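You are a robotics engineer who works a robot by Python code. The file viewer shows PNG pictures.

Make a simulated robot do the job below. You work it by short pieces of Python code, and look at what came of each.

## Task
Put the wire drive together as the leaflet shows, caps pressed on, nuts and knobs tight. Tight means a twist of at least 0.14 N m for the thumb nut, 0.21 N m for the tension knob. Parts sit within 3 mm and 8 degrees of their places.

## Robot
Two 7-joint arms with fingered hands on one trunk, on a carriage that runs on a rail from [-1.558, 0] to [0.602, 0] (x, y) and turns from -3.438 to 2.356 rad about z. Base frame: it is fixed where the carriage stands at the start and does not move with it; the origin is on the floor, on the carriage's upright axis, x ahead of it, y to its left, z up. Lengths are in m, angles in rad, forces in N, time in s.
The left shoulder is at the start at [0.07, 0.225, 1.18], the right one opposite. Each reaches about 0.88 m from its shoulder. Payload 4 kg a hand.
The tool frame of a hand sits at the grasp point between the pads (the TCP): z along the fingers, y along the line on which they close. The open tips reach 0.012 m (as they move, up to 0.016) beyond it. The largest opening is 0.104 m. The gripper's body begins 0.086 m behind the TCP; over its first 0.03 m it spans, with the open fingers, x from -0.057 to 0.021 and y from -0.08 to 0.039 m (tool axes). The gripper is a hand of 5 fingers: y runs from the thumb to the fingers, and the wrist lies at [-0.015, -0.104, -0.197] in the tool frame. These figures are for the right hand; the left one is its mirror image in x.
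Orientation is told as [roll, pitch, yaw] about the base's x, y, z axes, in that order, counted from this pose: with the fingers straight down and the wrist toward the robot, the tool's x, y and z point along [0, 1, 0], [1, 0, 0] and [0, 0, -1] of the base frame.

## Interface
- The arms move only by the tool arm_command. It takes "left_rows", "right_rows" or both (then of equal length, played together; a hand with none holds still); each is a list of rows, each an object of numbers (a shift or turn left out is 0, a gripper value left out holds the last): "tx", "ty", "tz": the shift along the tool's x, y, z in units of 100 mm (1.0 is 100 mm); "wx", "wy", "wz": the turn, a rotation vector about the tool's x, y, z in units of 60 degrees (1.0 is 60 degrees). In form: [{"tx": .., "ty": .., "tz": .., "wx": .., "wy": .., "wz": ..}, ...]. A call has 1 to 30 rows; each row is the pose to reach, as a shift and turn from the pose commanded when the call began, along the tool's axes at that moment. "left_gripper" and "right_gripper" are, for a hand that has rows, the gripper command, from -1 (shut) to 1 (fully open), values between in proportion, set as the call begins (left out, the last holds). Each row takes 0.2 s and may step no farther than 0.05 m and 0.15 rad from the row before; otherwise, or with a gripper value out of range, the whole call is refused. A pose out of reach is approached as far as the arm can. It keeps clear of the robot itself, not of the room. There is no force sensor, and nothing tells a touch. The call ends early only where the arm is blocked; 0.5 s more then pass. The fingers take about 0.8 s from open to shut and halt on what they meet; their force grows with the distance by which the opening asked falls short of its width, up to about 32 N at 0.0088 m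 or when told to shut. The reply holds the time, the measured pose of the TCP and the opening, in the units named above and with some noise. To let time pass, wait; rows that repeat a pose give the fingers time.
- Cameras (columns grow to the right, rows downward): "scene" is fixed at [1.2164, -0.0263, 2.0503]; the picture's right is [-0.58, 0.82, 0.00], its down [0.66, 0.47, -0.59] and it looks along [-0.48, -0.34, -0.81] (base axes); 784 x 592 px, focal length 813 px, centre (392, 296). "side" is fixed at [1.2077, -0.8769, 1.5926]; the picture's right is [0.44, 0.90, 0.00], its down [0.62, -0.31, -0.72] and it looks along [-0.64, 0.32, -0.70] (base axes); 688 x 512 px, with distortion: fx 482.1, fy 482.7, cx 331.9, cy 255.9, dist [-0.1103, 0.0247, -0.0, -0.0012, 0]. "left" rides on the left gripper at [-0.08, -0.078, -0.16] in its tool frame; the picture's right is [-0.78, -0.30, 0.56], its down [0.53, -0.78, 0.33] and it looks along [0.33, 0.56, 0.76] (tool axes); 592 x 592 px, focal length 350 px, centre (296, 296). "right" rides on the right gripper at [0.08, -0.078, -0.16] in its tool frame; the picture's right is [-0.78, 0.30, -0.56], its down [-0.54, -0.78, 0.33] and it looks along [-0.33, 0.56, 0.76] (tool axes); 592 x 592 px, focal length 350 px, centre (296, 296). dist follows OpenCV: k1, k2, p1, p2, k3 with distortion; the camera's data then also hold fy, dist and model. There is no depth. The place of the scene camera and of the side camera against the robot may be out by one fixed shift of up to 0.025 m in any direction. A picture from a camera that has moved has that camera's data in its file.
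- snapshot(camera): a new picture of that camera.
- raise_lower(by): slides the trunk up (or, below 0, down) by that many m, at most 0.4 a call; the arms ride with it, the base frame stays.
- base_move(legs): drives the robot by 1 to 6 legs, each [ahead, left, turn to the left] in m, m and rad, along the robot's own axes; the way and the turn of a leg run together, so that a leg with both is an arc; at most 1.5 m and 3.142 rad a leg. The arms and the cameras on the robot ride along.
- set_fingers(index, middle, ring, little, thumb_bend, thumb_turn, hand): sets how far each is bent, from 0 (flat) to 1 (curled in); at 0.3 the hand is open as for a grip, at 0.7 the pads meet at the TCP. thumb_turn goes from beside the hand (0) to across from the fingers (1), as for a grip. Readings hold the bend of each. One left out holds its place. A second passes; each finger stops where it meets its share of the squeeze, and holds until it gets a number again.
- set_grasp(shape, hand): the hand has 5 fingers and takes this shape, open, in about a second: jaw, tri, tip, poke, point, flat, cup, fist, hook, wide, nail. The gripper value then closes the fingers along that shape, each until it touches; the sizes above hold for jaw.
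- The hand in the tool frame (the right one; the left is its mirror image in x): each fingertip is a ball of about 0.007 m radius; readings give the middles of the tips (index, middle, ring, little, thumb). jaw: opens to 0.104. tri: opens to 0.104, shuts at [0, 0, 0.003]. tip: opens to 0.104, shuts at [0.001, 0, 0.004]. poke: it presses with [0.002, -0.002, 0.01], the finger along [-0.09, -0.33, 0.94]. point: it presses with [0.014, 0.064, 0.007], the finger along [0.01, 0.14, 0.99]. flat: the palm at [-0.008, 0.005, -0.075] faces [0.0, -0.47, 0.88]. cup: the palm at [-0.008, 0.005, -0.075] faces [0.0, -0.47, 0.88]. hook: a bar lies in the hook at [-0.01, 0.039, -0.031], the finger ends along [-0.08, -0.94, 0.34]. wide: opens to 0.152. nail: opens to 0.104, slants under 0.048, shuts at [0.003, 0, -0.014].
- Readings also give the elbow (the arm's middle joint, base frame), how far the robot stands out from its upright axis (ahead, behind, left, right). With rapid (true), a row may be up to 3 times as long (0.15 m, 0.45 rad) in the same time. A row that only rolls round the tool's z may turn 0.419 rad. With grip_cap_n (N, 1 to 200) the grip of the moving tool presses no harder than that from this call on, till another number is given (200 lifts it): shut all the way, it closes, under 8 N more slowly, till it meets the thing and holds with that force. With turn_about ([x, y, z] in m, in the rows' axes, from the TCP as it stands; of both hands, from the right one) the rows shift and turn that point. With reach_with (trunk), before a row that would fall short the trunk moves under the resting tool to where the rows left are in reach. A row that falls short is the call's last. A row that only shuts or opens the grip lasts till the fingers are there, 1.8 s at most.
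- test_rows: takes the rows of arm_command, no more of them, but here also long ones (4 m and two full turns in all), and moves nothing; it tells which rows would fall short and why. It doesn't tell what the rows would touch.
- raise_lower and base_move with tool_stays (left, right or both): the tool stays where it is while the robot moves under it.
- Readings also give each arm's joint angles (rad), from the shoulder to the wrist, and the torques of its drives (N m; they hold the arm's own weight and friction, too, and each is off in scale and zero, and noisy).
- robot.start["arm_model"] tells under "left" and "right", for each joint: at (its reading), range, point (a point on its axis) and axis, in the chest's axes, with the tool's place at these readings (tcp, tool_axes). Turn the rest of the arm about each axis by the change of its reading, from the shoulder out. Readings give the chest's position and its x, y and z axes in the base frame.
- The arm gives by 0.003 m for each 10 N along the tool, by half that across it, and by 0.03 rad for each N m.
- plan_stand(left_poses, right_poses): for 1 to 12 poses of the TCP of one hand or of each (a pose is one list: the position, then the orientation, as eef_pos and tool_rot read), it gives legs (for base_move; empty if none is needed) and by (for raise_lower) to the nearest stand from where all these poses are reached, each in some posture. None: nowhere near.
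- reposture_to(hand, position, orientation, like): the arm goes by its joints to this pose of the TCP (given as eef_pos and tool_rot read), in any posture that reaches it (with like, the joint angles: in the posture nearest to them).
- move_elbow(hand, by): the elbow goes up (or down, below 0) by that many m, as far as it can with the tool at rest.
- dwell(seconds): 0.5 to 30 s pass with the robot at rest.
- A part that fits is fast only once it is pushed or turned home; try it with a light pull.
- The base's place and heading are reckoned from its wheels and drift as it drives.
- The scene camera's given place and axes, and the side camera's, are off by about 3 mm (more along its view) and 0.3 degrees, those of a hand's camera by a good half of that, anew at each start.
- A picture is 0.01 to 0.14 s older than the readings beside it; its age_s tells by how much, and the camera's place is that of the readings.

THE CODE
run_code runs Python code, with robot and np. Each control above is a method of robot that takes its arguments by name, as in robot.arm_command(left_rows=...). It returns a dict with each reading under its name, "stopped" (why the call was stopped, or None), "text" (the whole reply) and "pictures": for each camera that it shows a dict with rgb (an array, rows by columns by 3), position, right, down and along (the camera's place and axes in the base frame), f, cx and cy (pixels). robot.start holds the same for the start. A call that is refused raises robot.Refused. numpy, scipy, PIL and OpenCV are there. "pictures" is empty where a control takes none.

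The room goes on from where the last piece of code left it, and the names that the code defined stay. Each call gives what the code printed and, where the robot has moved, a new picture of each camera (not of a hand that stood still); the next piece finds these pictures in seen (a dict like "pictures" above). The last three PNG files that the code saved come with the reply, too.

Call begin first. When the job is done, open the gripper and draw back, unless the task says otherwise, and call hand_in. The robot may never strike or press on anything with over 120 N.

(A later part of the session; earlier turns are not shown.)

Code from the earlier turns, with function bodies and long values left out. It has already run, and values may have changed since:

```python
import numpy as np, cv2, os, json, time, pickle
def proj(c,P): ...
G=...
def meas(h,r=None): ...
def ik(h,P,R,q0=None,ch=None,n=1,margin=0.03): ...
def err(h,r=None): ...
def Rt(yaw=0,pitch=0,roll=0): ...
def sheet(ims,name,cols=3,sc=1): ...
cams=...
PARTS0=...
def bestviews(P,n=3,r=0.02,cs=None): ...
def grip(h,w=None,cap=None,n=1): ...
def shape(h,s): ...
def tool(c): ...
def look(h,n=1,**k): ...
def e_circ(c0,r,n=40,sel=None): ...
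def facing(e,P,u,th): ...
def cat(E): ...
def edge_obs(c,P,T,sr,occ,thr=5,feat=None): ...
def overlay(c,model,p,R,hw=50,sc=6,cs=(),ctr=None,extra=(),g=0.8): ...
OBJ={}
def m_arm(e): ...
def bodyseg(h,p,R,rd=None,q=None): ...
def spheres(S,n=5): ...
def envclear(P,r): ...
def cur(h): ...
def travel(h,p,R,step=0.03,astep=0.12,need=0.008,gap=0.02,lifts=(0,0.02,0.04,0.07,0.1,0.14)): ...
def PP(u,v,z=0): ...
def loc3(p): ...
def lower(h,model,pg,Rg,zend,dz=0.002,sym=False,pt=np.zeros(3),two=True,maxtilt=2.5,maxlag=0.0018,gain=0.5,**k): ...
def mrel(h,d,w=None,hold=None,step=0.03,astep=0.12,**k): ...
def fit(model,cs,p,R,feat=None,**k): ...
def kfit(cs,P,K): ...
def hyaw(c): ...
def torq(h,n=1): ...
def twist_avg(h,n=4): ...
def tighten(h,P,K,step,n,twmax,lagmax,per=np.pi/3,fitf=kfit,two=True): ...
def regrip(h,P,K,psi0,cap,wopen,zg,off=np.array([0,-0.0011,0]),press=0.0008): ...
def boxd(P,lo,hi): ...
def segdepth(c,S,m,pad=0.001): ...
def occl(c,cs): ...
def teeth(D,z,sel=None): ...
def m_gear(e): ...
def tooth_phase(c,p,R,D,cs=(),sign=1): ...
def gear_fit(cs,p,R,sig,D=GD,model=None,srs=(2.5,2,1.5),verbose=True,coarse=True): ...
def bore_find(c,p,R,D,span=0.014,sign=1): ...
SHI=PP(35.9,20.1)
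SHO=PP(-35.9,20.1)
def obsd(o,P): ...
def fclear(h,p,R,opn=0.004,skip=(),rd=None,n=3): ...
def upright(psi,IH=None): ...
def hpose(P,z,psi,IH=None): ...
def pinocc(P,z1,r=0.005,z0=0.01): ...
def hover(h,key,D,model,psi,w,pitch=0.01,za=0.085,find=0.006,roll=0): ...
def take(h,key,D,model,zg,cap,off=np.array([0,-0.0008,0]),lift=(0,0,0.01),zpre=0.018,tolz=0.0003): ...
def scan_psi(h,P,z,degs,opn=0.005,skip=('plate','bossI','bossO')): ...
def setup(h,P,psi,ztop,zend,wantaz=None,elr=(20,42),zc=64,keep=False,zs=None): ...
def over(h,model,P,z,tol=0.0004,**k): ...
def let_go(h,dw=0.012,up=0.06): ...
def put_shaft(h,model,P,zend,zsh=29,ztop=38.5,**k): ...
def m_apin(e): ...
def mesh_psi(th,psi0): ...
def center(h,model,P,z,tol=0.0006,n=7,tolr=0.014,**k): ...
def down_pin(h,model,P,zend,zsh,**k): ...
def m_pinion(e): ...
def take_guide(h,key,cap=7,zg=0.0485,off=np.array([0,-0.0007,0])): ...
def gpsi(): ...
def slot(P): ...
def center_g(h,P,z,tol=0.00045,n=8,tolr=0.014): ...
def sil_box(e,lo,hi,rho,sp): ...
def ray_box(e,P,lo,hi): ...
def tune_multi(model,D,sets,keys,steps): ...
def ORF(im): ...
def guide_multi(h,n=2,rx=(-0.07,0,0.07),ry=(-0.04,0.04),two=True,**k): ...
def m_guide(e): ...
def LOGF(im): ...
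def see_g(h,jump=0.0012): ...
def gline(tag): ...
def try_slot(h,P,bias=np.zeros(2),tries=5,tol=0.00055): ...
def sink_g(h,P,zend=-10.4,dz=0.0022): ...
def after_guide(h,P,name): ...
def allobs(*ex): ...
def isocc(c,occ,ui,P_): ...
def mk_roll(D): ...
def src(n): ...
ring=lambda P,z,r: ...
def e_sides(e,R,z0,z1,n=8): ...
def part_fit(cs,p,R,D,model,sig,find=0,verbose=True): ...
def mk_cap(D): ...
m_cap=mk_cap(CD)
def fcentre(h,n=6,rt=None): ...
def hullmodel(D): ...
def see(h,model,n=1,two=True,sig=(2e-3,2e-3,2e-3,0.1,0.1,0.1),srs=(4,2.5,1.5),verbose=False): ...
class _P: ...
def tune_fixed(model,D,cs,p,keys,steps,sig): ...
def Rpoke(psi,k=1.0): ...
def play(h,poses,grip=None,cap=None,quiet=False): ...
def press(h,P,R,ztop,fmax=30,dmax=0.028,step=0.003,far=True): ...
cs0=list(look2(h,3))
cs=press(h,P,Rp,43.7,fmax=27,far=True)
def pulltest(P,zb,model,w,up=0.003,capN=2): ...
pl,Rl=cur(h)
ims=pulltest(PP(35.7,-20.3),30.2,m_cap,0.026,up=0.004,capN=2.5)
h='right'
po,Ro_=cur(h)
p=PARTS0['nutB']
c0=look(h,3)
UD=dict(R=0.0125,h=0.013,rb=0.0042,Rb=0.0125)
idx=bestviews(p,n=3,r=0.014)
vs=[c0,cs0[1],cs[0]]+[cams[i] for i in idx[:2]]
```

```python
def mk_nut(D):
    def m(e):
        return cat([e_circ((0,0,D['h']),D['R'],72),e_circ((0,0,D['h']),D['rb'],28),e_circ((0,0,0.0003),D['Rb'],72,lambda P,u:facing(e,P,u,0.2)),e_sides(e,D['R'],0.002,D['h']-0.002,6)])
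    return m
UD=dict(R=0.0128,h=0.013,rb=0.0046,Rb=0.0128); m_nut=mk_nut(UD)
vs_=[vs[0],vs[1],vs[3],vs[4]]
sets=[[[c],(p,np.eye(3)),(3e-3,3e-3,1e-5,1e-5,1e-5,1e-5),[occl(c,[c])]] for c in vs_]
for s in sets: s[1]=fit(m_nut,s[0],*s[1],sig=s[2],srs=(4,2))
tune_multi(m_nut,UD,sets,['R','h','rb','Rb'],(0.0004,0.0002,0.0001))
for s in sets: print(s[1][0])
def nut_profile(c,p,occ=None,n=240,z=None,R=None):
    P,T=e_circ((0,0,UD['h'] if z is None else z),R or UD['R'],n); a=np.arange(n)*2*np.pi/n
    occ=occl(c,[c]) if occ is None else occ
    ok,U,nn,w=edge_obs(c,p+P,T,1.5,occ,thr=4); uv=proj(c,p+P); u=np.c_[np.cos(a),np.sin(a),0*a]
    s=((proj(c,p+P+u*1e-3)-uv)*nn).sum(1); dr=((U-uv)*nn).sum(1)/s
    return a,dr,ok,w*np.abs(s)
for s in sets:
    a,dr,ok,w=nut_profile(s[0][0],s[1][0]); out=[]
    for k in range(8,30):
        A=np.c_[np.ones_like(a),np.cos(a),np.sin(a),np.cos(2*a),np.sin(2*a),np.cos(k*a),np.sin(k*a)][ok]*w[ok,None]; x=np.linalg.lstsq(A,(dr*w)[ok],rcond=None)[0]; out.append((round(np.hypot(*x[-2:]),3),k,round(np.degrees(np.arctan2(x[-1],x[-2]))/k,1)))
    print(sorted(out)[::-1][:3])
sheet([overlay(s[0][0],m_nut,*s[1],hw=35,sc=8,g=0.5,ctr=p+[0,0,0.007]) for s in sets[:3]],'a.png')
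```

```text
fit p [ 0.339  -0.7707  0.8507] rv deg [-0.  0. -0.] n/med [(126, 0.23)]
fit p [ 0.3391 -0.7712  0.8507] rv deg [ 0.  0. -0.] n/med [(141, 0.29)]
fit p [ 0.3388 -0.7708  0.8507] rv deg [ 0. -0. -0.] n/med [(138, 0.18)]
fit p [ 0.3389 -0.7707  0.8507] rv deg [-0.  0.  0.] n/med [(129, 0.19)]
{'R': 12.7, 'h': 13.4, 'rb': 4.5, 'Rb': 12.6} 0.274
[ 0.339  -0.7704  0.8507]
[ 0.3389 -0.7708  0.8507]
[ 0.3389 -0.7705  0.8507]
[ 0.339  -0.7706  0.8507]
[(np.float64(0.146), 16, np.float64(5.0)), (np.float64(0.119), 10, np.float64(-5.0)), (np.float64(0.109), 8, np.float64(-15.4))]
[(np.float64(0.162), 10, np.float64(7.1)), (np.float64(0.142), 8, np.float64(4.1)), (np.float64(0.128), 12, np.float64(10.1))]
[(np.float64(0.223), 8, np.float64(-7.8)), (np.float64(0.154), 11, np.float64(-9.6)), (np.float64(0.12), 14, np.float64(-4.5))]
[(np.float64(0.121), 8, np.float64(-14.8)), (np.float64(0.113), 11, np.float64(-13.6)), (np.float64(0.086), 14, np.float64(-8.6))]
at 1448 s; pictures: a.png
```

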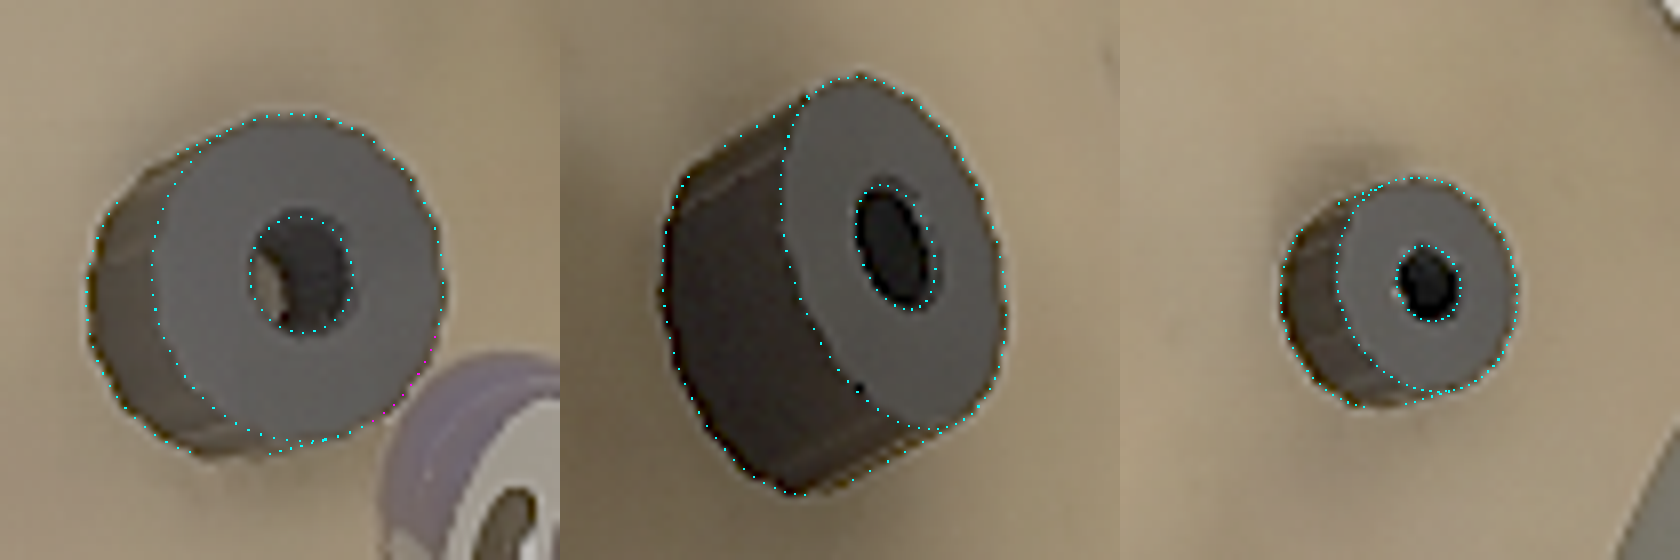

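```python
OBJ['nutB']=sets[0][1]; G.cs=[c0]; G.Rg=Rt(0.9,0.01)
take(h,'nutB',UD,m_nut,0.0135,7,off=np.array([0,-0.0008,0]))
print(np.array(G.last['right_fingertips']).round(4))
for P_ in (SHO,SHI):
    for z in (35,30.5):
        print(loc3(P_),z); scan_psi(h,P_,z,range(70,-61,-15),opn=0.0035,skip=('plate','shaftO','shaftI'))
```

```text
servo right it 1 err mm [ 0.49  0.08 -0.31] mrad [ 1.  -1.3 -2.5]
fit p [ 0.3391 -0.7706  0.8507] rv deg [-0.  0.  0.] n/med [(116, 0.22)]
!! off right [0.0006 0.0024 0.0152] [ 0.0025 -0.0033 -0.0027] None
!! off right [0.0008 0.0053 0.0163] [ 0.0017 -0.0027 -0.0027] None
!! off right [0.001  0.0075 0.0171] [-0.0014 -0.0066 -0.0007] None
!! off right [0.0021 0.0095 0.0175] [-0.0058 -0.0056 -0.0008] None
servo right it 4 err mm [ 1.    2.39 -0.23] mrad [-4.7 -5.1 -1.8]
!! off right [0.0021 0.0096 0.0178] [-0.0058 -0.0056 -0.0008] None
!! off right [0.002  0.0094 0.0175] [-0.0058 -0.0056 -0.0008] None
fit p [ 0.3371 -0.7699  0.8507] rv deg [-0.  0.  0.] n/med [(83, 0.28)]
shut 0.0169 in hand [-3.02 -2.16 13.17] [ 9.4  9.  10.2]
!! off right [0.0011 0.0095 0.0165] [-0.005  -0.0063 -0.0007] None
fit p [ 0.3367 -0.7703  0.8601] rv deg [ 2.12 -1.39 -0.06] n/med [(84, 0.28)]
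lifted 9.4 0.0161 in hand [-2.56 -2.12 13.36]
[[ 0.0089  0.0109  0.004 ]
 [-0.0096  0.0145  0.0041]
 [-0.0249 -0.0045 -0.0659]
 [-0.0367 -0.006  -0.0697]
 [ 0.0001 -0.02    0.0032]]
[-35.9  20.1   0. ] 35
70 0.0 [ 1.59  0.65 -1.78  1.73  1.63 -0.71 -0.2 ] [('black', -0.3), ('rSO', 6.9), ('hub', 8.6)]
55 0.0001 [ 1.53  0.66 -1.7   1.82  1.27 -0.79  0.3 ] [('black', 3.0), ('rSO', 6.9), ('rAO', 9.2)]
40 0.0002 [ 1.54  0.64 -1.72  1.88  1.02 -0.91  0.74] [('black', 0.0), ('capO', 5.0), ('rSO', 6.9)]
25 0.0003 [ 1.62  0.58 -1.82  1.91  0.9  -1.03  1.14] [('black', -0.1), ('capO', 1.3), ('rSO', 6.9)]
10 0.0002 [ 1.79  0.45 -2.02  1.91  0.92 -1.09  1.54] [('capO', 0.6), ('black', 3.6), ('rSO', 6.9)]
-5 0.0003 [ 1.95  0.28 -2.2   1.87  1.05 -1.11  1.87] [('capO', 3.1), ('rSO', 6.9), ('black', 7.7)]
-20 0.0002 [ 1.83  0.26 -2.06  1.8   1.09 -1.38  1.99] [('capO', 1.3), ('orange', 3.3), ('rSO', 6.9)]
-35 0.0001 [ 1.86  0.17 -2.1   1.71  1.24 -1.46  2.18] [('orange', -0.7), ('capO', 1.0), ('rSO', 6.9)]
-50 0.0 [ 1.9   0.06 -2.17  1.59  1.45 -1.49  2.34] [('orange', -1.6), ('capO', 3.8), ('rSO', 6.9)]
[-35.9  20.1   0. ] 30.5
70 0.0 [ 1.58  0.65 -1.78  1.72  1.63 -0.7  -0.2 ] [('black', -3.5), ('rSO', 2.4), ('hub', 4.7)]
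55 0.0001 [ 1.54  0.66 -1.73  1.82  1.27 -0.77  0.31] [('black', -1.1), ('rSO', 2.4), ('rAO', 5.2)]
40 0.0002 [ 1.44  0.64 -1.61  1.88  0.99 -0.97  0.69] [('black', -3.2), ('rSO', 2.4), ('rAO', 3.6)]
25 0.0003 [ 1.61  0.57 -1.82  1.91  0.89 -1.02  1.14] [('black', -2.1), ('capO', -1.4), ('rSO', 2.4)]
10 0.0003 [ 1.81  0.43 -2.06  1.91  0.91 -1.06  1.57] [('capO', -2.7), ('black', 2.0), ('rSO', 2.4)]
-5 0.0002 [ 1.88  0.31 -2.14  1.87  1.01 -1.17  1.84] [('capO', -0.7), ('rSO', 2.4), ('rAO', 3.7)]
-20 0.0001 [ 1.85  0.25 -2.09  1.8   1.1  -1.35  2.01] [('capO', -2.4), ('orange', 1.6), ('rSO', 2.4)]
-35 0.0001 [ 1.88  0.15 -2.13  1.71  1.26 -1.43  2.2 ] [('orange', -3.0), ('capO', -1.8), ('rSO', 2.4)]
-50 0.0 [ 1.88  0.07 -2.15  1.59  1.42 -1.51  2.35] [('orange', -4.7), ('rSO', 2.4), ('capO', 2.6)]
[35.9 20.1  0. ] 35
70 0.0 [ 1.57  0.47 -1.75  1.65  1.53 -0.72 -0.03] [('blue', -1.7), ('rSI', 6.9), ('hub', 8.0)]
55 0.0001 [ 1.51  0.47 -1.68  1.74  1.19 -0.84  0.43] [('blue', 1.4), ('rSI', 6.9), ('rAI', 9.3)]
40 0.0002 [ 1.52  0.44 -1.69  1.79  0.98 -0.97  0.84] [('blue', -0.4), ('capI', 5.0), ('rSI', 6.9)]
25 0.0003 [ 1.71  0.34 -1.92  1.8   0.94 -1.    1.29] [('blue', -1.7), ('capI', 1.2), ('rSI', 6.9)]
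10 0.0001 [ 1.77  0.25 -1.98  1.78  0.96 -1.14  1.59] [('capI', 0.5), ('blue', 1.6), ('rSI', 6.9)]
-5 0.0001 [ 1.9   0.1  -2.13  1.73  1.12 -1.17  1.88] [('capI', 2.9), ('blue', 5.7), ('rSI', 6.9)]
-20 0.0001 [ 1.87  0.03 -2.1   1.64  1.22 -1.34  2.03] [('capI', 1.2), ('black', 5.2), ('rSI', 6.9)]
-35 0.0 [ 1.83 -0.03 -2.06  1.53  1.31 -1.49  2.17] [('capI', 0.9), ('black', 1.0), ('rSI', 6.9)]
-50 0.0 [ 1.96 -0.2  -2.27  1.39  1.66 -1.41  2.32] [('black', -0.7), ('capI', 3.6), ('rSI', 6.9)]
[35.9 20.1  0. ] 30.5
70 0.0 [ 1.56  0.47 -1.76  1.65  1.52 -0.72 -0.03] [('blue', -5.0), ('rSI', 2.4), ('hub', 4.0)]
55 0.0001 [ 1.49  0.47 -1.67  1.73  1.17 -0.84  0.43] [('blue', -1.8), ('rSI', 2.4), ('rAI', 5.3)]
40 0.0002 [ 1.52  0.44 -1.7   1.78  0.97 -0.96  0.85] [('blue', -3.4), ('rSI', 2.4), ('rAI', 3.6)]
25 0.0002 [ 1.69  0.34 -1.91  1.8   0.93 -1.01  1.29] [('blue', -3.9), ('capI', -1.5), ('rSI', 2.4)]
10 0.0002 [ 1.75  0.25 -1.98  1.78  0.95 -1.14  1.59] [('capI', -2.8), ('blue', 0.4), ('rSI', 2.4)]
-5 0.0005 [ 1.83  0.13 -2.06  1.72  1.07 -1.23  1.85] [('capI', -0.8), ('rSI', 2.4), ('rAI', 3.7)]
-20 0.0003 [ 1.82  0.05 -2.06  1.64  1.17 -1.38  2.02] [('capI', -2.4), ('rSI', 2.4), ('rAI', 2.7)]
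-35 0.0001 [ 1.78 -0.01 -2.02  1.52  1.26 -1.53  2.17] [('capI', -1.9), ('black', -1.3), ('rSI', 2.4)]
-50 0.0 [ 1.94 -0.19 -2.26  1.39  1.64 -1.41  2.32] [('black', -3.8), ('capI', 2.4), ('rSI', 2.4)]
at 1459 s; pictures: scene, right, side, a.png
```

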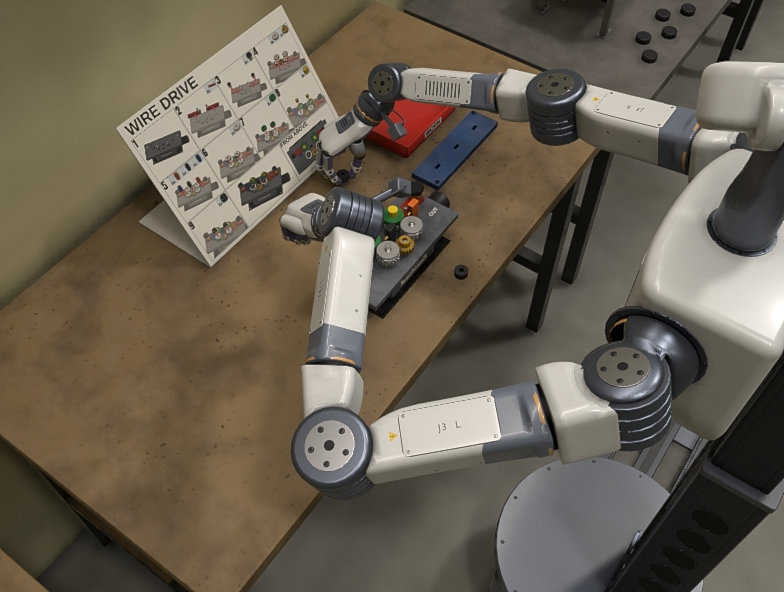

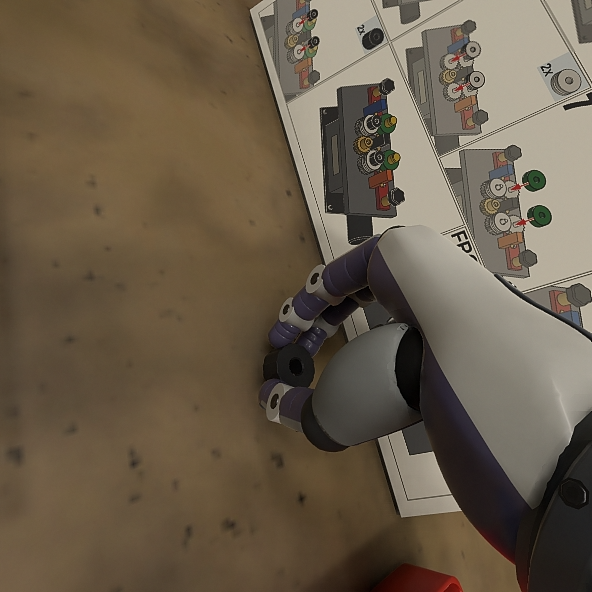

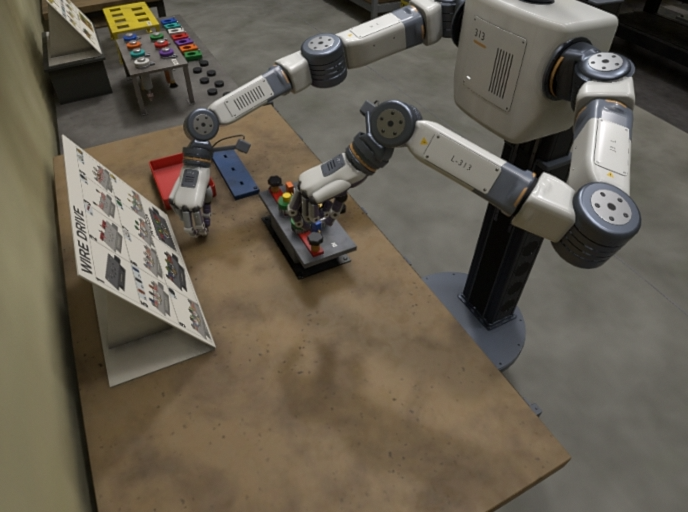

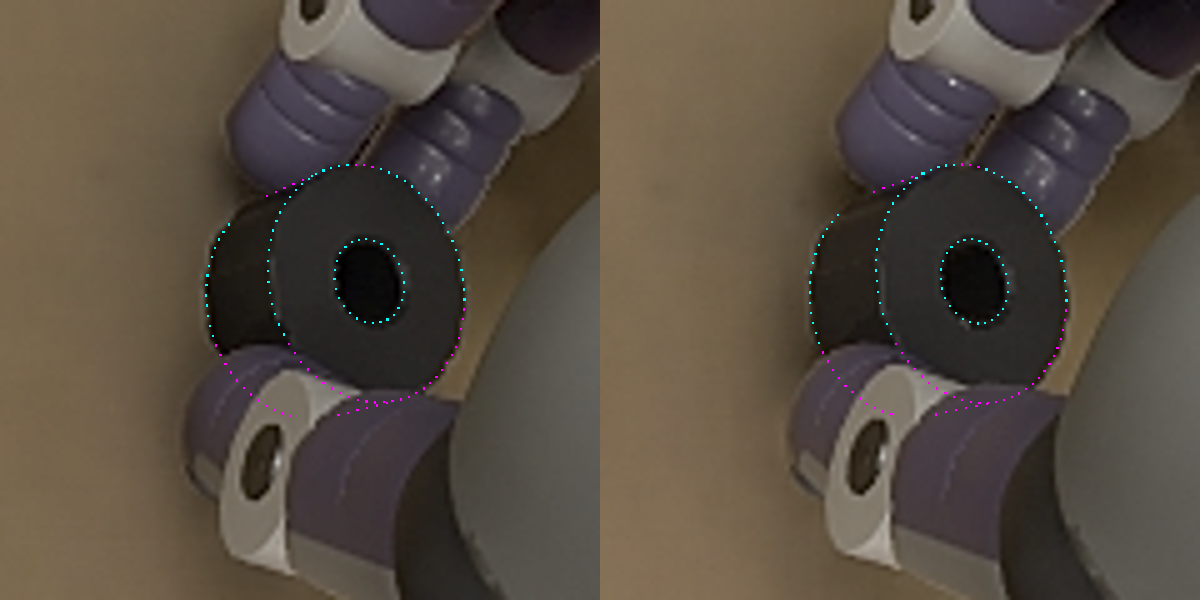

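```python
print(G.last['text']); print(G.cmd[h][0],err(h)); print(ik(h,*meas(h))[0]); print(ik(h,*G.cmd[h])[0])
p_,R_=tool(G.cs[0]); print(envclear(*spheres(bodyseg(h,p_,R_,q=G.last[h+'_joint angles']),5)))
print(robot.test_rows(right_rows=[dict(tx=0,ty=0,tz=-0.3)])['text'][:300])
print([ (j['range']) for j in robot.start['arm_model']['right']['joints']] if 'joints' in robot.start['arm_model']['right'] else robot.start['arm_model']['right'].keys())
```

```text
time: 1458.5
left_eef_pos: [0.6021, -0.6043, 1.03]
left_tool_rot: [-0.002, -0.099, -1.867]
left_gripper_width: 0.0263
left_shape: tri
left_bend: [0.6, 0.59, 0.95, 0.96, 0.6, 1.0]
left_fingertips: [[-0.0096, 0.02, 0.0037], [0.0087, 0.0213, 0.0043], [0.0238, -0.0066, -0.0553], [0.0369, -0.0077, -0.0618], [0.0003, -0.0212, 0.0029]]
left_joint angles: [1.269, 0.773, -1.189, 1.878, 0.908, -1.239, 0.775]
left_joint torques: [18.17, 0.75, 9.24, 1.67, -0.37, 0.64, -0.03]
left_elbow: [0.9139, -0.3161, 1.1493]
right_eef_pos: [0.34, -0.7675, 0.8721]
right_tool_rot: [0.0, -0.018, -0.672]
right_gripper_width: 0.0161
right_shape: tri
right_bend: [0.67, 0.64, 1.0, 1.0, 0.62, 1.0]
right_fingertips: [[0.0089, 0.0109, 0.004], [-0.0096, 0.0145, 0.0041], [-0.0249, -0.0045, -0.0659], [-0.0367, -0.006, -0.0697], [0.0001, -0.02, 0.0032]]
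right_joint angles: [1.351, 0.131, -1.644, 0.286, 2.166, -0.888, -0.993]
right_joint torques: [21.34, -0.81, 3.43, -0.19, 0.56, 0.45, -0.04]
right_elbow: [0.2143, -0.4034, 1.1438]
right joints allow a turn about the tool's z of: [0.349, 0.0]
trunk travel left (down, up): [-0.712, 0.228]
robot x, y, heading: [0.4611, 0.0002, -1.569]
stands out: [0.83, 0.228, 0.524, 2.242]
chest position: [0.4633, 0.0011, 1.2177]
chest axes: [[0.0039, -1.0, 0.0], [1.0, 0.0039, 0.0003], [-0.0003, 0.0, 1.0]]
[ 0.3389 -0.777   0.8556] (array([0.0011, 0.0095, 0.0165]), array([-0.005 , -0.0063, -0.0007]))
(np.float64(2.7598051174188926e-06), array([ 1.3494,  0.1174, -1.6385,  0.2585,  2.1709, -0.8987, -1.0106]))
(np.float64(0.08841523839176257), array([ 1.3212,  0.0488, -1.631 ,  0.1211,  2.206 , -0.8931, -1.0954]))
-0.04422823976019907
every row is in reach
right fingertips at the last pose, as now bent (base frame): [[0.354, -0.768, 0.898], [0.346, -0.785, 0.898], [0.321, -0.785, 0.968], [0.311, -0.793, 0.972], [0.326, -0.756, 0.899]]
dict_keys(['at', 'range', 'point', 'axis', 'slides', 'tcp', 'tool_axes'])
at 1459 s; pictures: scene, side
```

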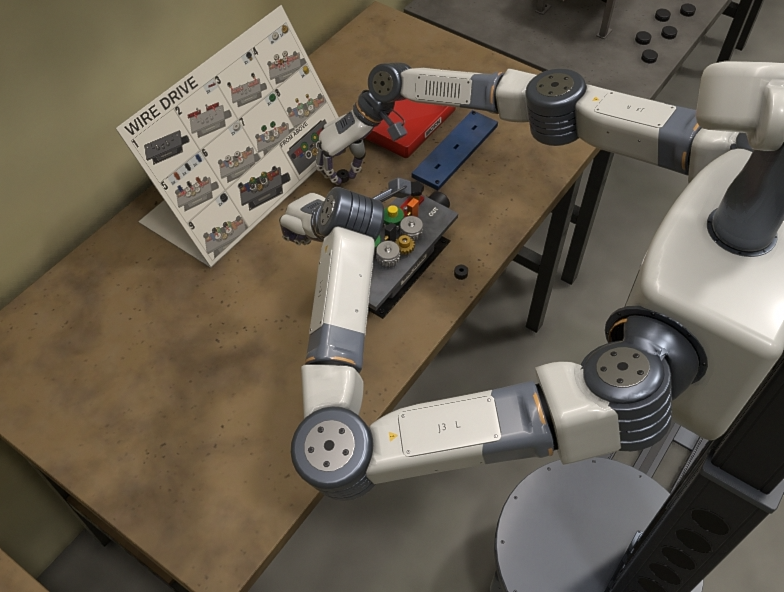

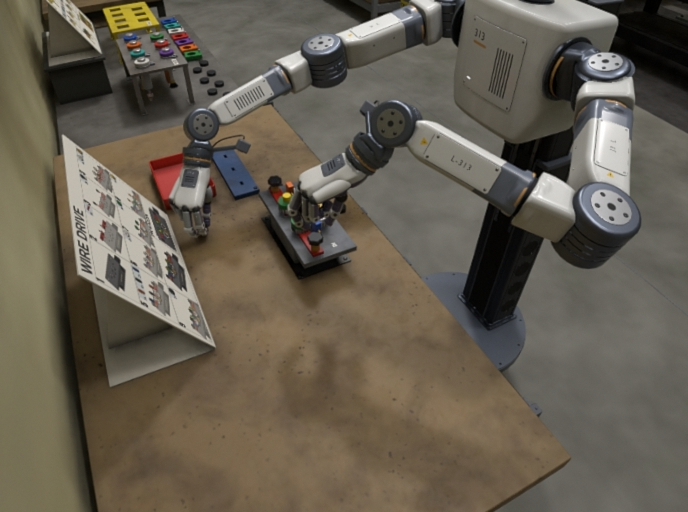

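```python
t=open('lib44.py').read().replace("if r['stopped']: G.cmd[h]=meas(h)","G.cmd[h]=meas(h)"); open('lib44.py','w').write(t); exec(t)
G.cmd[h]=meas(h)
print(src('envclear'))
Pq,rq=spheres(bodyseg(h,p_,R_,q=G.last[h+'_joint angles']),5)
d=np.array([envclear(Pq[i:i+1],rq[i:i+1]) for i in range(len(Pq))]); k=np.argsort(d)[:6]; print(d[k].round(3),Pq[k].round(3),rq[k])
mrel(h,[0,0.01,0.02],step=0.006); mrel(h,[0,0.04,0.115],step=0.014); print(err(h),G.last[h+'_joint angles'],G.last[h+'_gripper_width'])
pp=see(h,m_nut,n=2,two=False,srs=(4,2.5,2,1.5),sig=(1.5e-3,1.5e-3,1.5e-3,0.05,0.05,1e-5),verbose=True); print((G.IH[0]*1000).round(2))
```

```text
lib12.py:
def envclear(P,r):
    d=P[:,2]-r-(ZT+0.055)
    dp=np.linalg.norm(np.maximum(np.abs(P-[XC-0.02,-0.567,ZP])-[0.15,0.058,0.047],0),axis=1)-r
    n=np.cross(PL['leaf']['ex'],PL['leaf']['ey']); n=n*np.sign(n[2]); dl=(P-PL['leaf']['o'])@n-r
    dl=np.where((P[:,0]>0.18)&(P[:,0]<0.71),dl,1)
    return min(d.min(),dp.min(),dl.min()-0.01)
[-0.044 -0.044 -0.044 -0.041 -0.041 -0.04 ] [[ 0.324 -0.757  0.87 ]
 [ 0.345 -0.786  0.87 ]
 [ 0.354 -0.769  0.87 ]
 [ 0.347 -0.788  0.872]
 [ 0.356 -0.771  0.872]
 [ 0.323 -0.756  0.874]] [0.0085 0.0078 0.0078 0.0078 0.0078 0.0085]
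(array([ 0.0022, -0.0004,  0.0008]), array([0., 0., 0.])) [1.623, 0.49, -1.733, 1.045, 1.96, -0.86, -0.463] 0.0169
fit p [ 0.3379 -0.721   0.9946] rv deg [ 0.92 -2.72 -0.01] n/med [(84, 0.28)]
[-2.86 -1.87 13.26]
at 1462 s; pictures: scene, right, side
```

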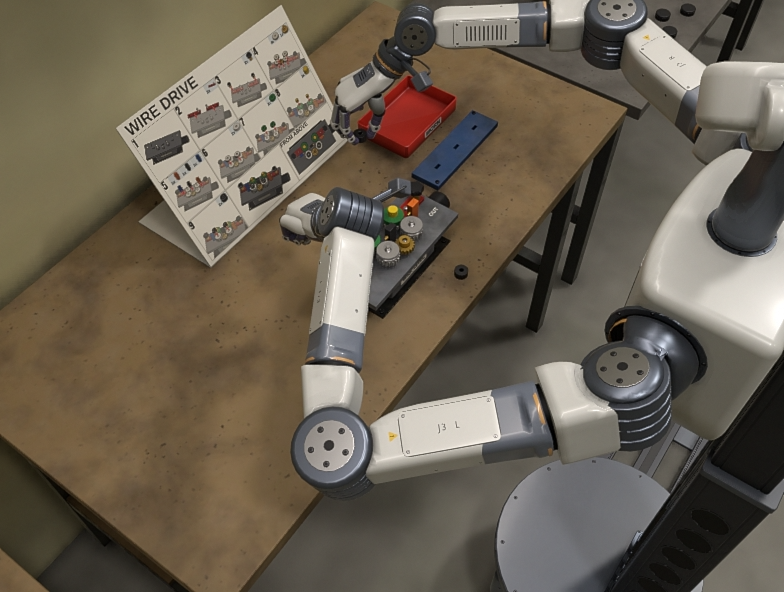

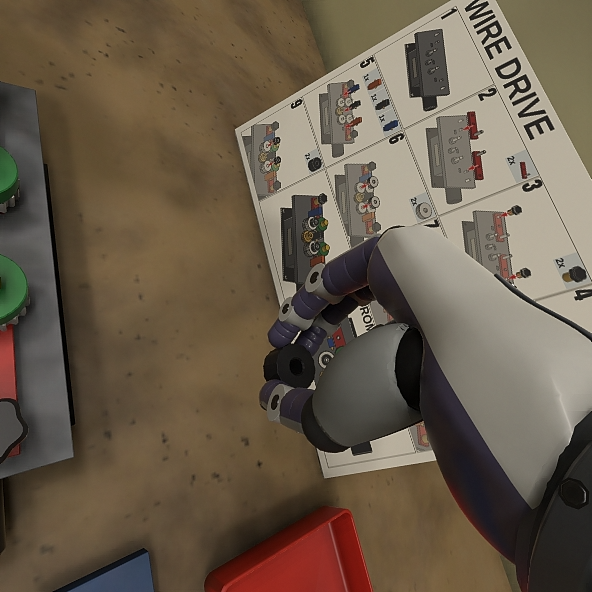

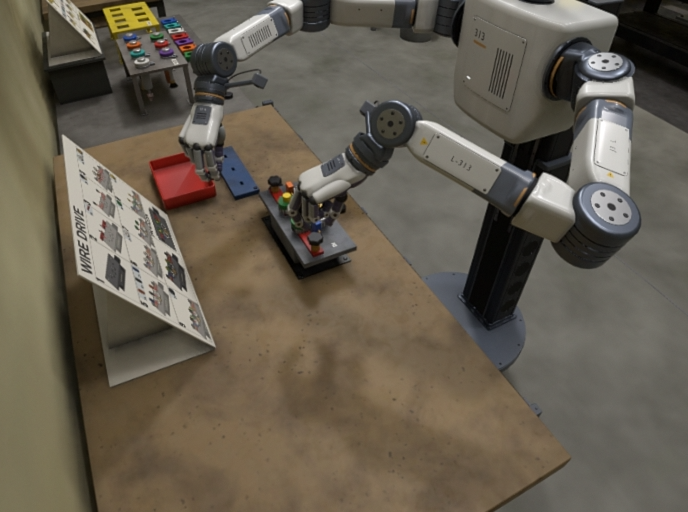

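```python
rdn=dict(G.last); rdn['right_fingertips']=[[0.009,0.0148,0.004],[-0.0093,0.0148,0.004],[-0.0249,-0.0045,-0.0659],[-0.0367,-0.006,-0.0697],[0,-0.0185,0.003]]
IHn=(np.array([0,-0.0008,0.015]),Rt(0).T)
for P_ in (SHO,SHI):
    for d in range(75,-61,-10):
        p,R=hpose(P_,30,np.radians(d),IHn); print(loc3(P_)[0],d,[fclear(h,p,R,opn=o,skip=('plate','shaftO','shaftI','rSO','rSI','rAO','rAI'),rd=rdn,n=1) for o in (0,0.003)])
P=SHO; psi=np.radians(55)
setup(h,P,psi,38.5,34,wantaz=30,elr=(18,35),zc=60)
G.occS=[]; G.occO=allobs('shaftO','gSO','rSO')
KN=dict(srs=(3,2,1.5),sig=(1.5e-3,1.5e-3,1.5e-3,0.05,0.05,1e-5))
pp=see(h,m_nut,n=2,srs=(5,3,2,1.5),sig=KN['sig'],verbose=True); print(loc3(pp[0]),(G.IH[0]*1000).round(2))
sheet([overlay(c,m_nut,*G.pp,hw=70,sc=5,cs=G.cs,ctr=P+[0,0,0.052],extra=[ring(P,0.0385,0.004),ring(P,0.029,0.0198)],g=0.6) for c in G.cs],'a.png')
```

```text
-35.9 75 [[('black', -1.5)], [('black', -2.9)]]
-35.9 65 [[('black', -0.1)], [('black', -1.3)]]
-35.9 55 [[('black', 0.2)], [('black', -0.7)]]
-35.9 45 [[('black', -1.6)], [('black', -3.4)]]
-35.9 35 [[('black', -1.2)], [('black', -2.6)]]
-35.9 25 [[('capO', -0.8)], [('capO', -2.1)]]
-35.9 15 [[('capO', -1.0)], [('capO', -2.2)]]
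-35.9 5 [[('capO', 0.1)], [('capO', -1.1)]]
-35.9 -5 [[('capO', -0.0)], [('capO', -1.1)]]
-35.9 -15 [[('capO', -1.0)], [('capO', -2.2)]]
-35.9 -25 [[('capO', -0.8)], [('capO', -1.9)]]
-35.9 -35 [[('orange', -2.7)], [('orange', -4.3)]]
-35.9 -45 [[('orange', -2.0)], [('orange', -3.8)]]
-35.9 -55 [[('orange', 0.3)], [('orange', -0.6)]]
35.9 75 [[('blue', -2.3)], [('blue', -4.2)]]
35.9 65 [[('blue', -1.1)], [('blue', -2.1)]]
35.9 55 [[('blue', 0.2)], [('blue', -0.7)]]
35.9 45 [[('blue', -2.2)], [('blue', -4.0)]]
35.9 35 [[('blue', -2.6)], [('blue', -4.3)]]
35.9 25 [[('capI', -0.9)], [('capI', -2.2)]]
35.9 15 [[('capI', -1.0)], [('capI', -2.3)]]
35.9 5 [[('capI', -0.0)], [('capI', -1.1)]]
35.9 -5 [[('capI', -0.0)], [('capI', -1.1)]]
35.9 -15 [[('capI', -1.0)], [('capI', -2.3)]]
35.9 -25 [[('capI', -0.8)], [('capI', -2.1)]]
35.9 -35 [[('black', -1.2)], [('black', -2.6)]]
35.9 -45 [[('black', -1.6)], [('black', -3.3)]]
35.9 -55 [[('black', 0.3)], [('black', -0.6)]]
obs score 1.81 dist 0.245 el 30 az 41 ang 46 blk 0.00 [506. 203.] [ 0.5512 -0.5912  1.0033] [ 1.01  0.89 -1.21  2.02  0.47 -0.58  0.55]
fit p [ 0.4183 -0.5532  0.9745] rv deg [-1.16  1.53  3.45] n/med [(85, 0.27), (91, 0.42)]
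[-33.75  17.32  61.65] [-2.85 -2.08 13.03]
at 1467 s; pictures: scene, right, left, side, a.png
```

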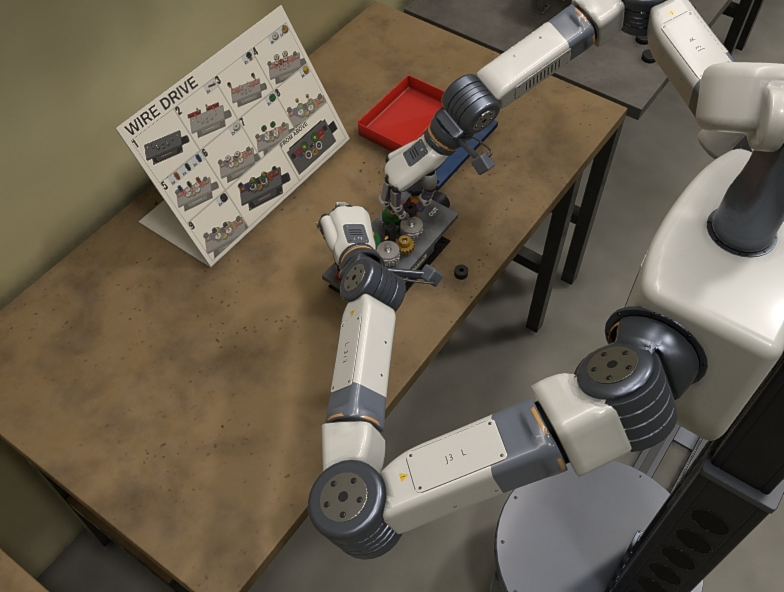

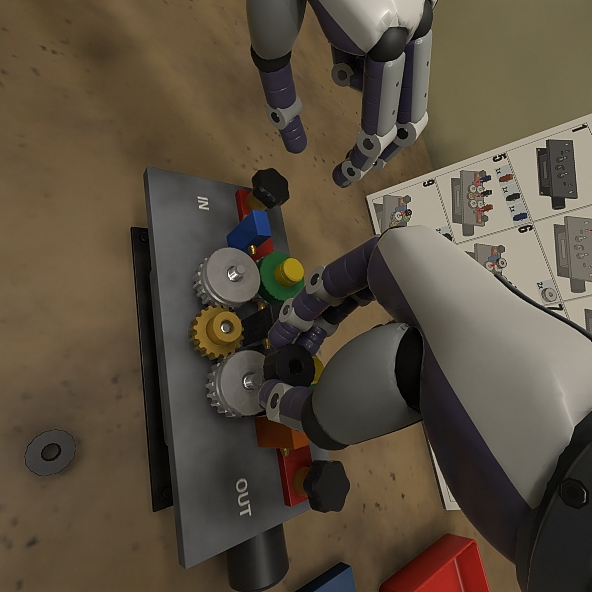

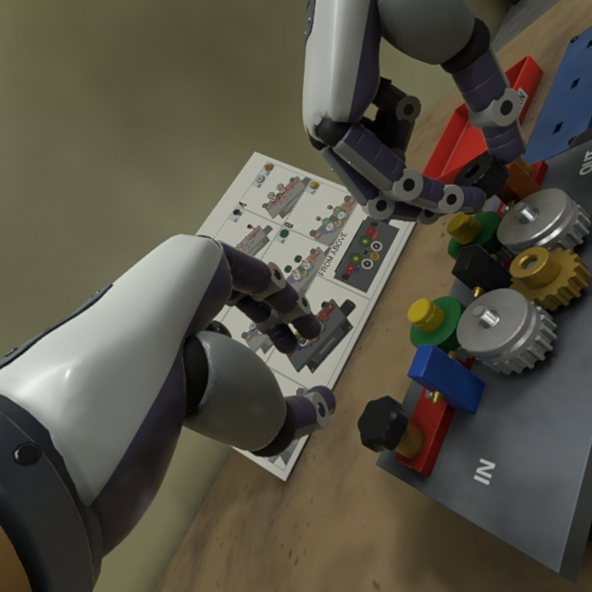

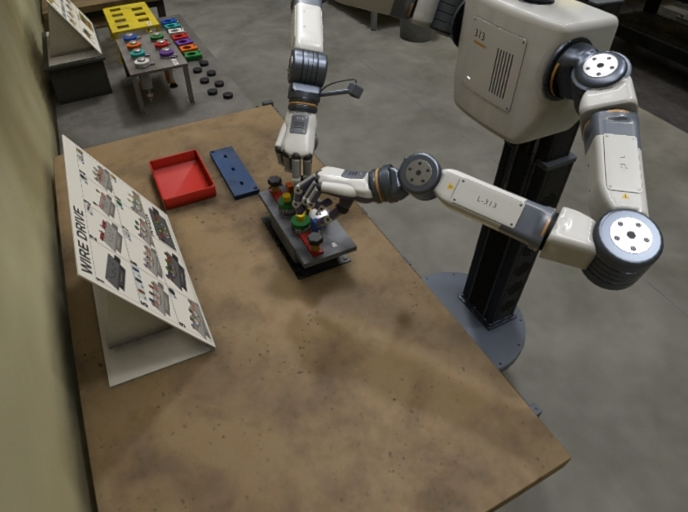

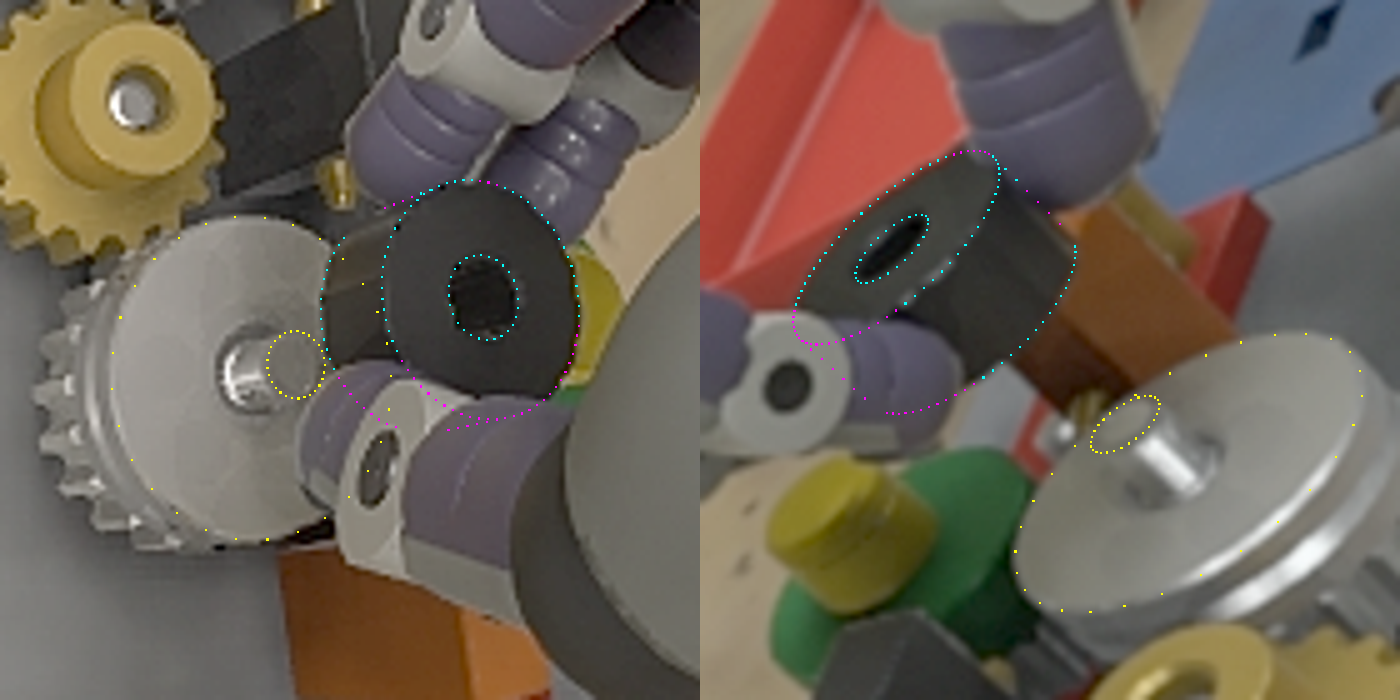

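```python
ok=center(h,m_nut,P,41.5,tol=0.00045,tolr=0.018,**KN); print(ok,(G.IH[0]*1000).round(2))
if ok:
    r=lower(h,m_nut,P,np.eye(3),31,dz=0.001,sym=True,maxlag=0.0018,gain=0.4,maxtilt=4,**KN); print(r)
sheet([overlay(c,m_nut,*G.pp,hw=50,sc=7,cs=G.cs,ctr=P+[0,0,0.040],extra=[ring(P,0.0385,0.004)],g=0.6) for c in G.cs],'a.png')
```

```text
at [-36.52  18.97  41.99] err [-0.62 -1.13  0.49] deg [-1.33  2.01 -0.  ] [(82, 0.32), (88, 0.31)] w 0.0154
  at [-36.68  19.85  42.03] err [-0.78 -0.25  0.53] deg [-0.94  0.71 -0.  ] [(80, 0.31), (91, 0.27)] w 0.0154
  at [-36.49  19.32  41.8 ] err [-0.59 -0.78  0.3 ] deg [ 0.09  0.09 -0.  ] [(82, 0.27), (89, 0.27)] w 0.0154
  at [-35.51  20.67  42.  ] err [0.39 0.57 0.5 ] deg [ 0.11 -0.24 -0.  ] [(84, 0.33), (86, 0.32)] w 0.0154
  at [-35.96  19.32  41.91] err [-0.06 -0.78  0.41] deg [ 0.13 -0.15 -0.  ] [(85, 0.29), (87, 0.31)] w 0.0154
  at [-35.87  19.43  40.78] err [ 0.03 -0.67 -0.72] deg [ 0.43 -0.06 -0.  ] [(86, 0.3), (87, 0.27)] w 0.0154
  at [-35.92  19.41  40.8 ] err [-0.02 -0.69 -0.7 ] deg [ 0.3  0.3 -0. ] [(84, 0.29), (86, 0.35)] w 0.0154
  at [-35.16  19.83  41.64] err [ 0.74 -0.27  0.14] deg [ 0.18  0.16 -0.  ] [(86, 0.29), (89, 0.26)] w 0.0154
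False [-2.96 -2.18 13.05]
at 1472 s; pictures: scene, right, side, a.png
```

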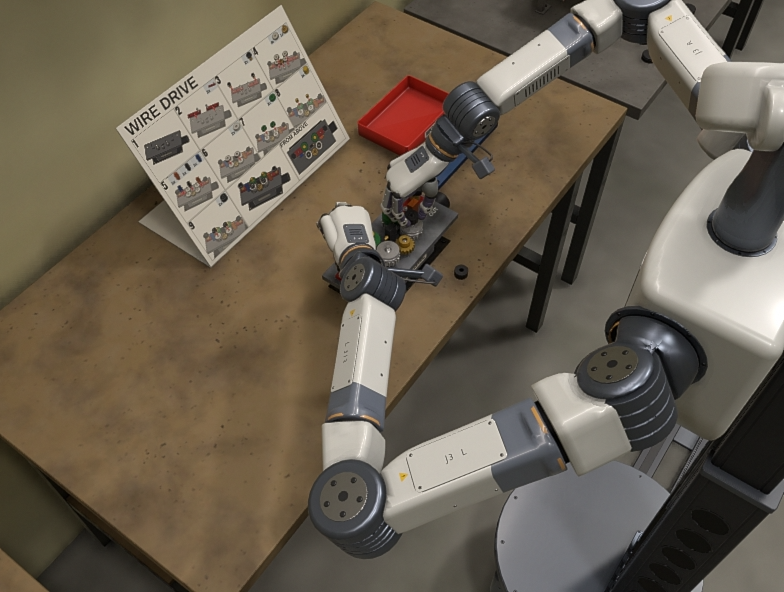

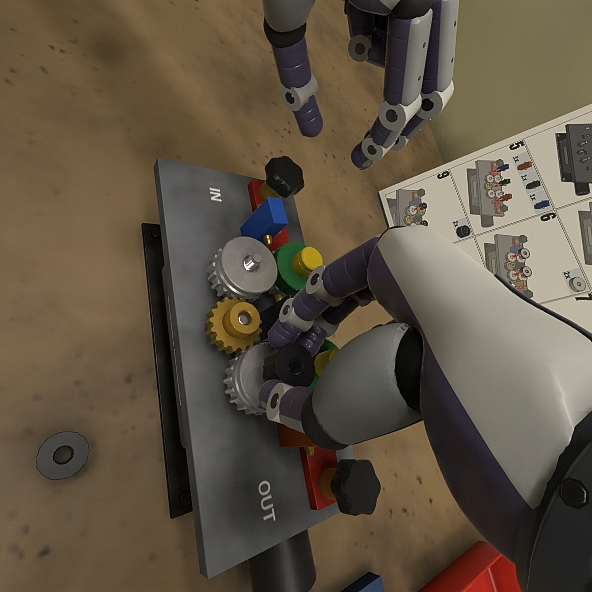

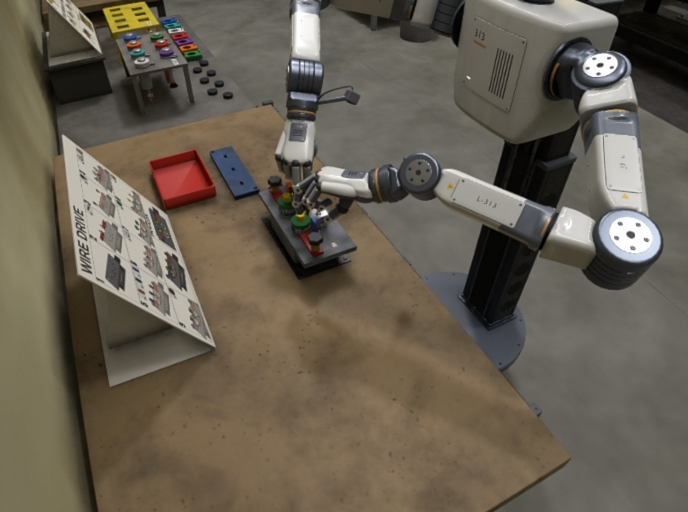

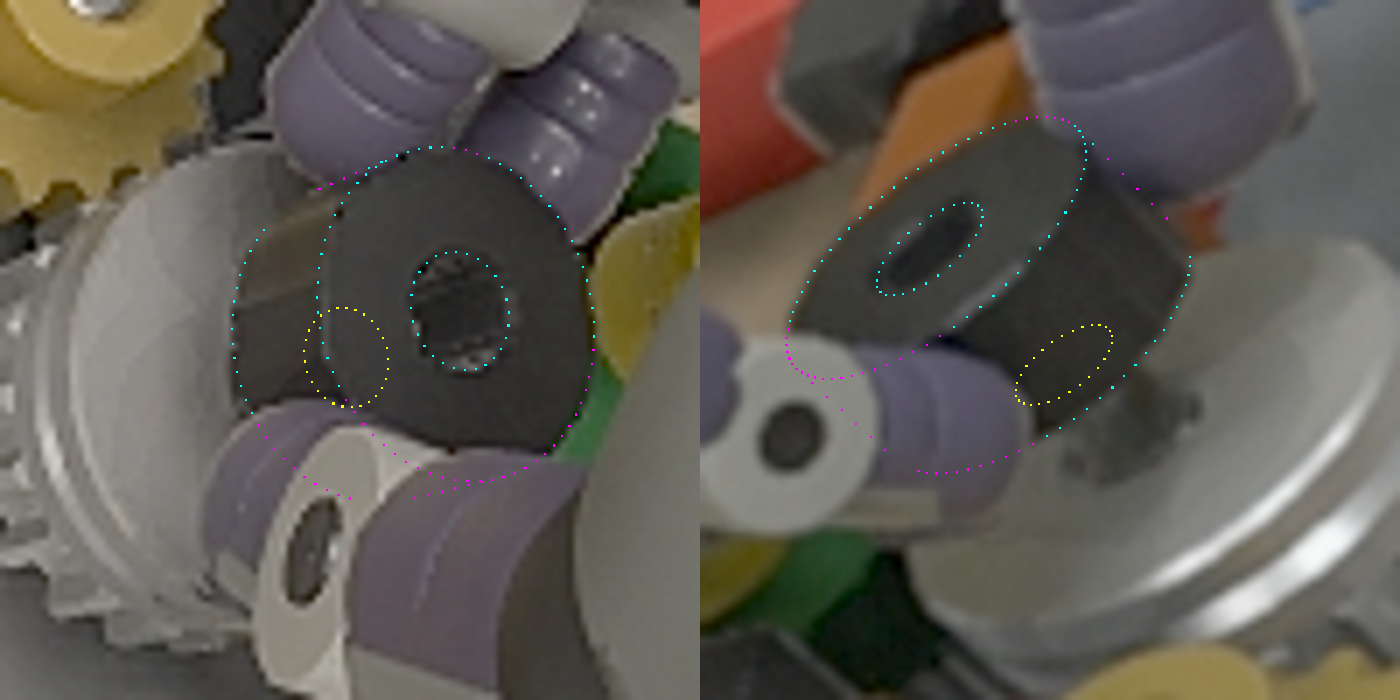

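```python
r=lower(h,m_nut,P,np.eye(3),31,dz=0.001,sym=True,maxlag=0.0020,gain=0.5,maxtilt=4,**KN); print(r)
sheet([overlay(c,m_nut,*G.pp,hw=50,sc=7,cs=G.cs,ctr=P+[0,0,0.040],extra=[ring(P,0.0385,0.004)],g=0.6) for c in G.cs],'a.png')
```

```text
at [-36.15  20.31  40.68] lag 0.04 deg [ 0.38  0.49 -0.  ] [(82, 0.37), (89, 0.26)] w 0.0154 F [-0.3  0.2  0.2]
  at [-35.67  20.44  39.58] lag -0.06 deg [ 0.14  0.53 -0.  ] [(83, 0.33), (87, 0.32)] w 0.0154 F [ 0.6 -0.3 -0.9]
  at [-35.68  20.77  38.53] lag -0.11 deg [ 0.12  0.55 -0.  ] [(84, 0.32), (89, 0.38)] w 0.0154 F [ 0.5 -0.4 -0.8]
  at [-35.99  19.77  37.36] lag -0.27 deg [ 2.05  0.45 -0.  ] [(81, 0.25), (88, 0.48)] w 0.0147 F [ 0.2 -1.7 -0.5]
  at [-36.23  20.44  35.52] lag -1.12 deg [-0.19  1.4  -0.  ] [(80, 0.24), (91, 0.4)] w 0.0146 F [-0.5 -1.4  1.9]
  at [-36.19  20.33  35.37] lag -0.27 deg [ 0.02  1.04 -0.  ] [(84, 0.3), (88, 0.39)] w 0.0145 F [ 1.4 -3.3 -0.2]
  at [-36.39  21.04  36.19] lag 1.55 deg [ 0.64  1.85 -0.  ] [(83, 0.35), (91, 0.45)] w 0.0146 F [ 1.6 -3.5 -1.8]
  at [-36.37  20.98  36.25] lag 2.61 deg [ 0.19  1.46 -0.  ] [(85, 0.33), (90, 0.46)] w 0.0176 F [ 1.  -2.3 -2.8]
lag
at 1477 s; pictures: scene, right, side, a.png
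```

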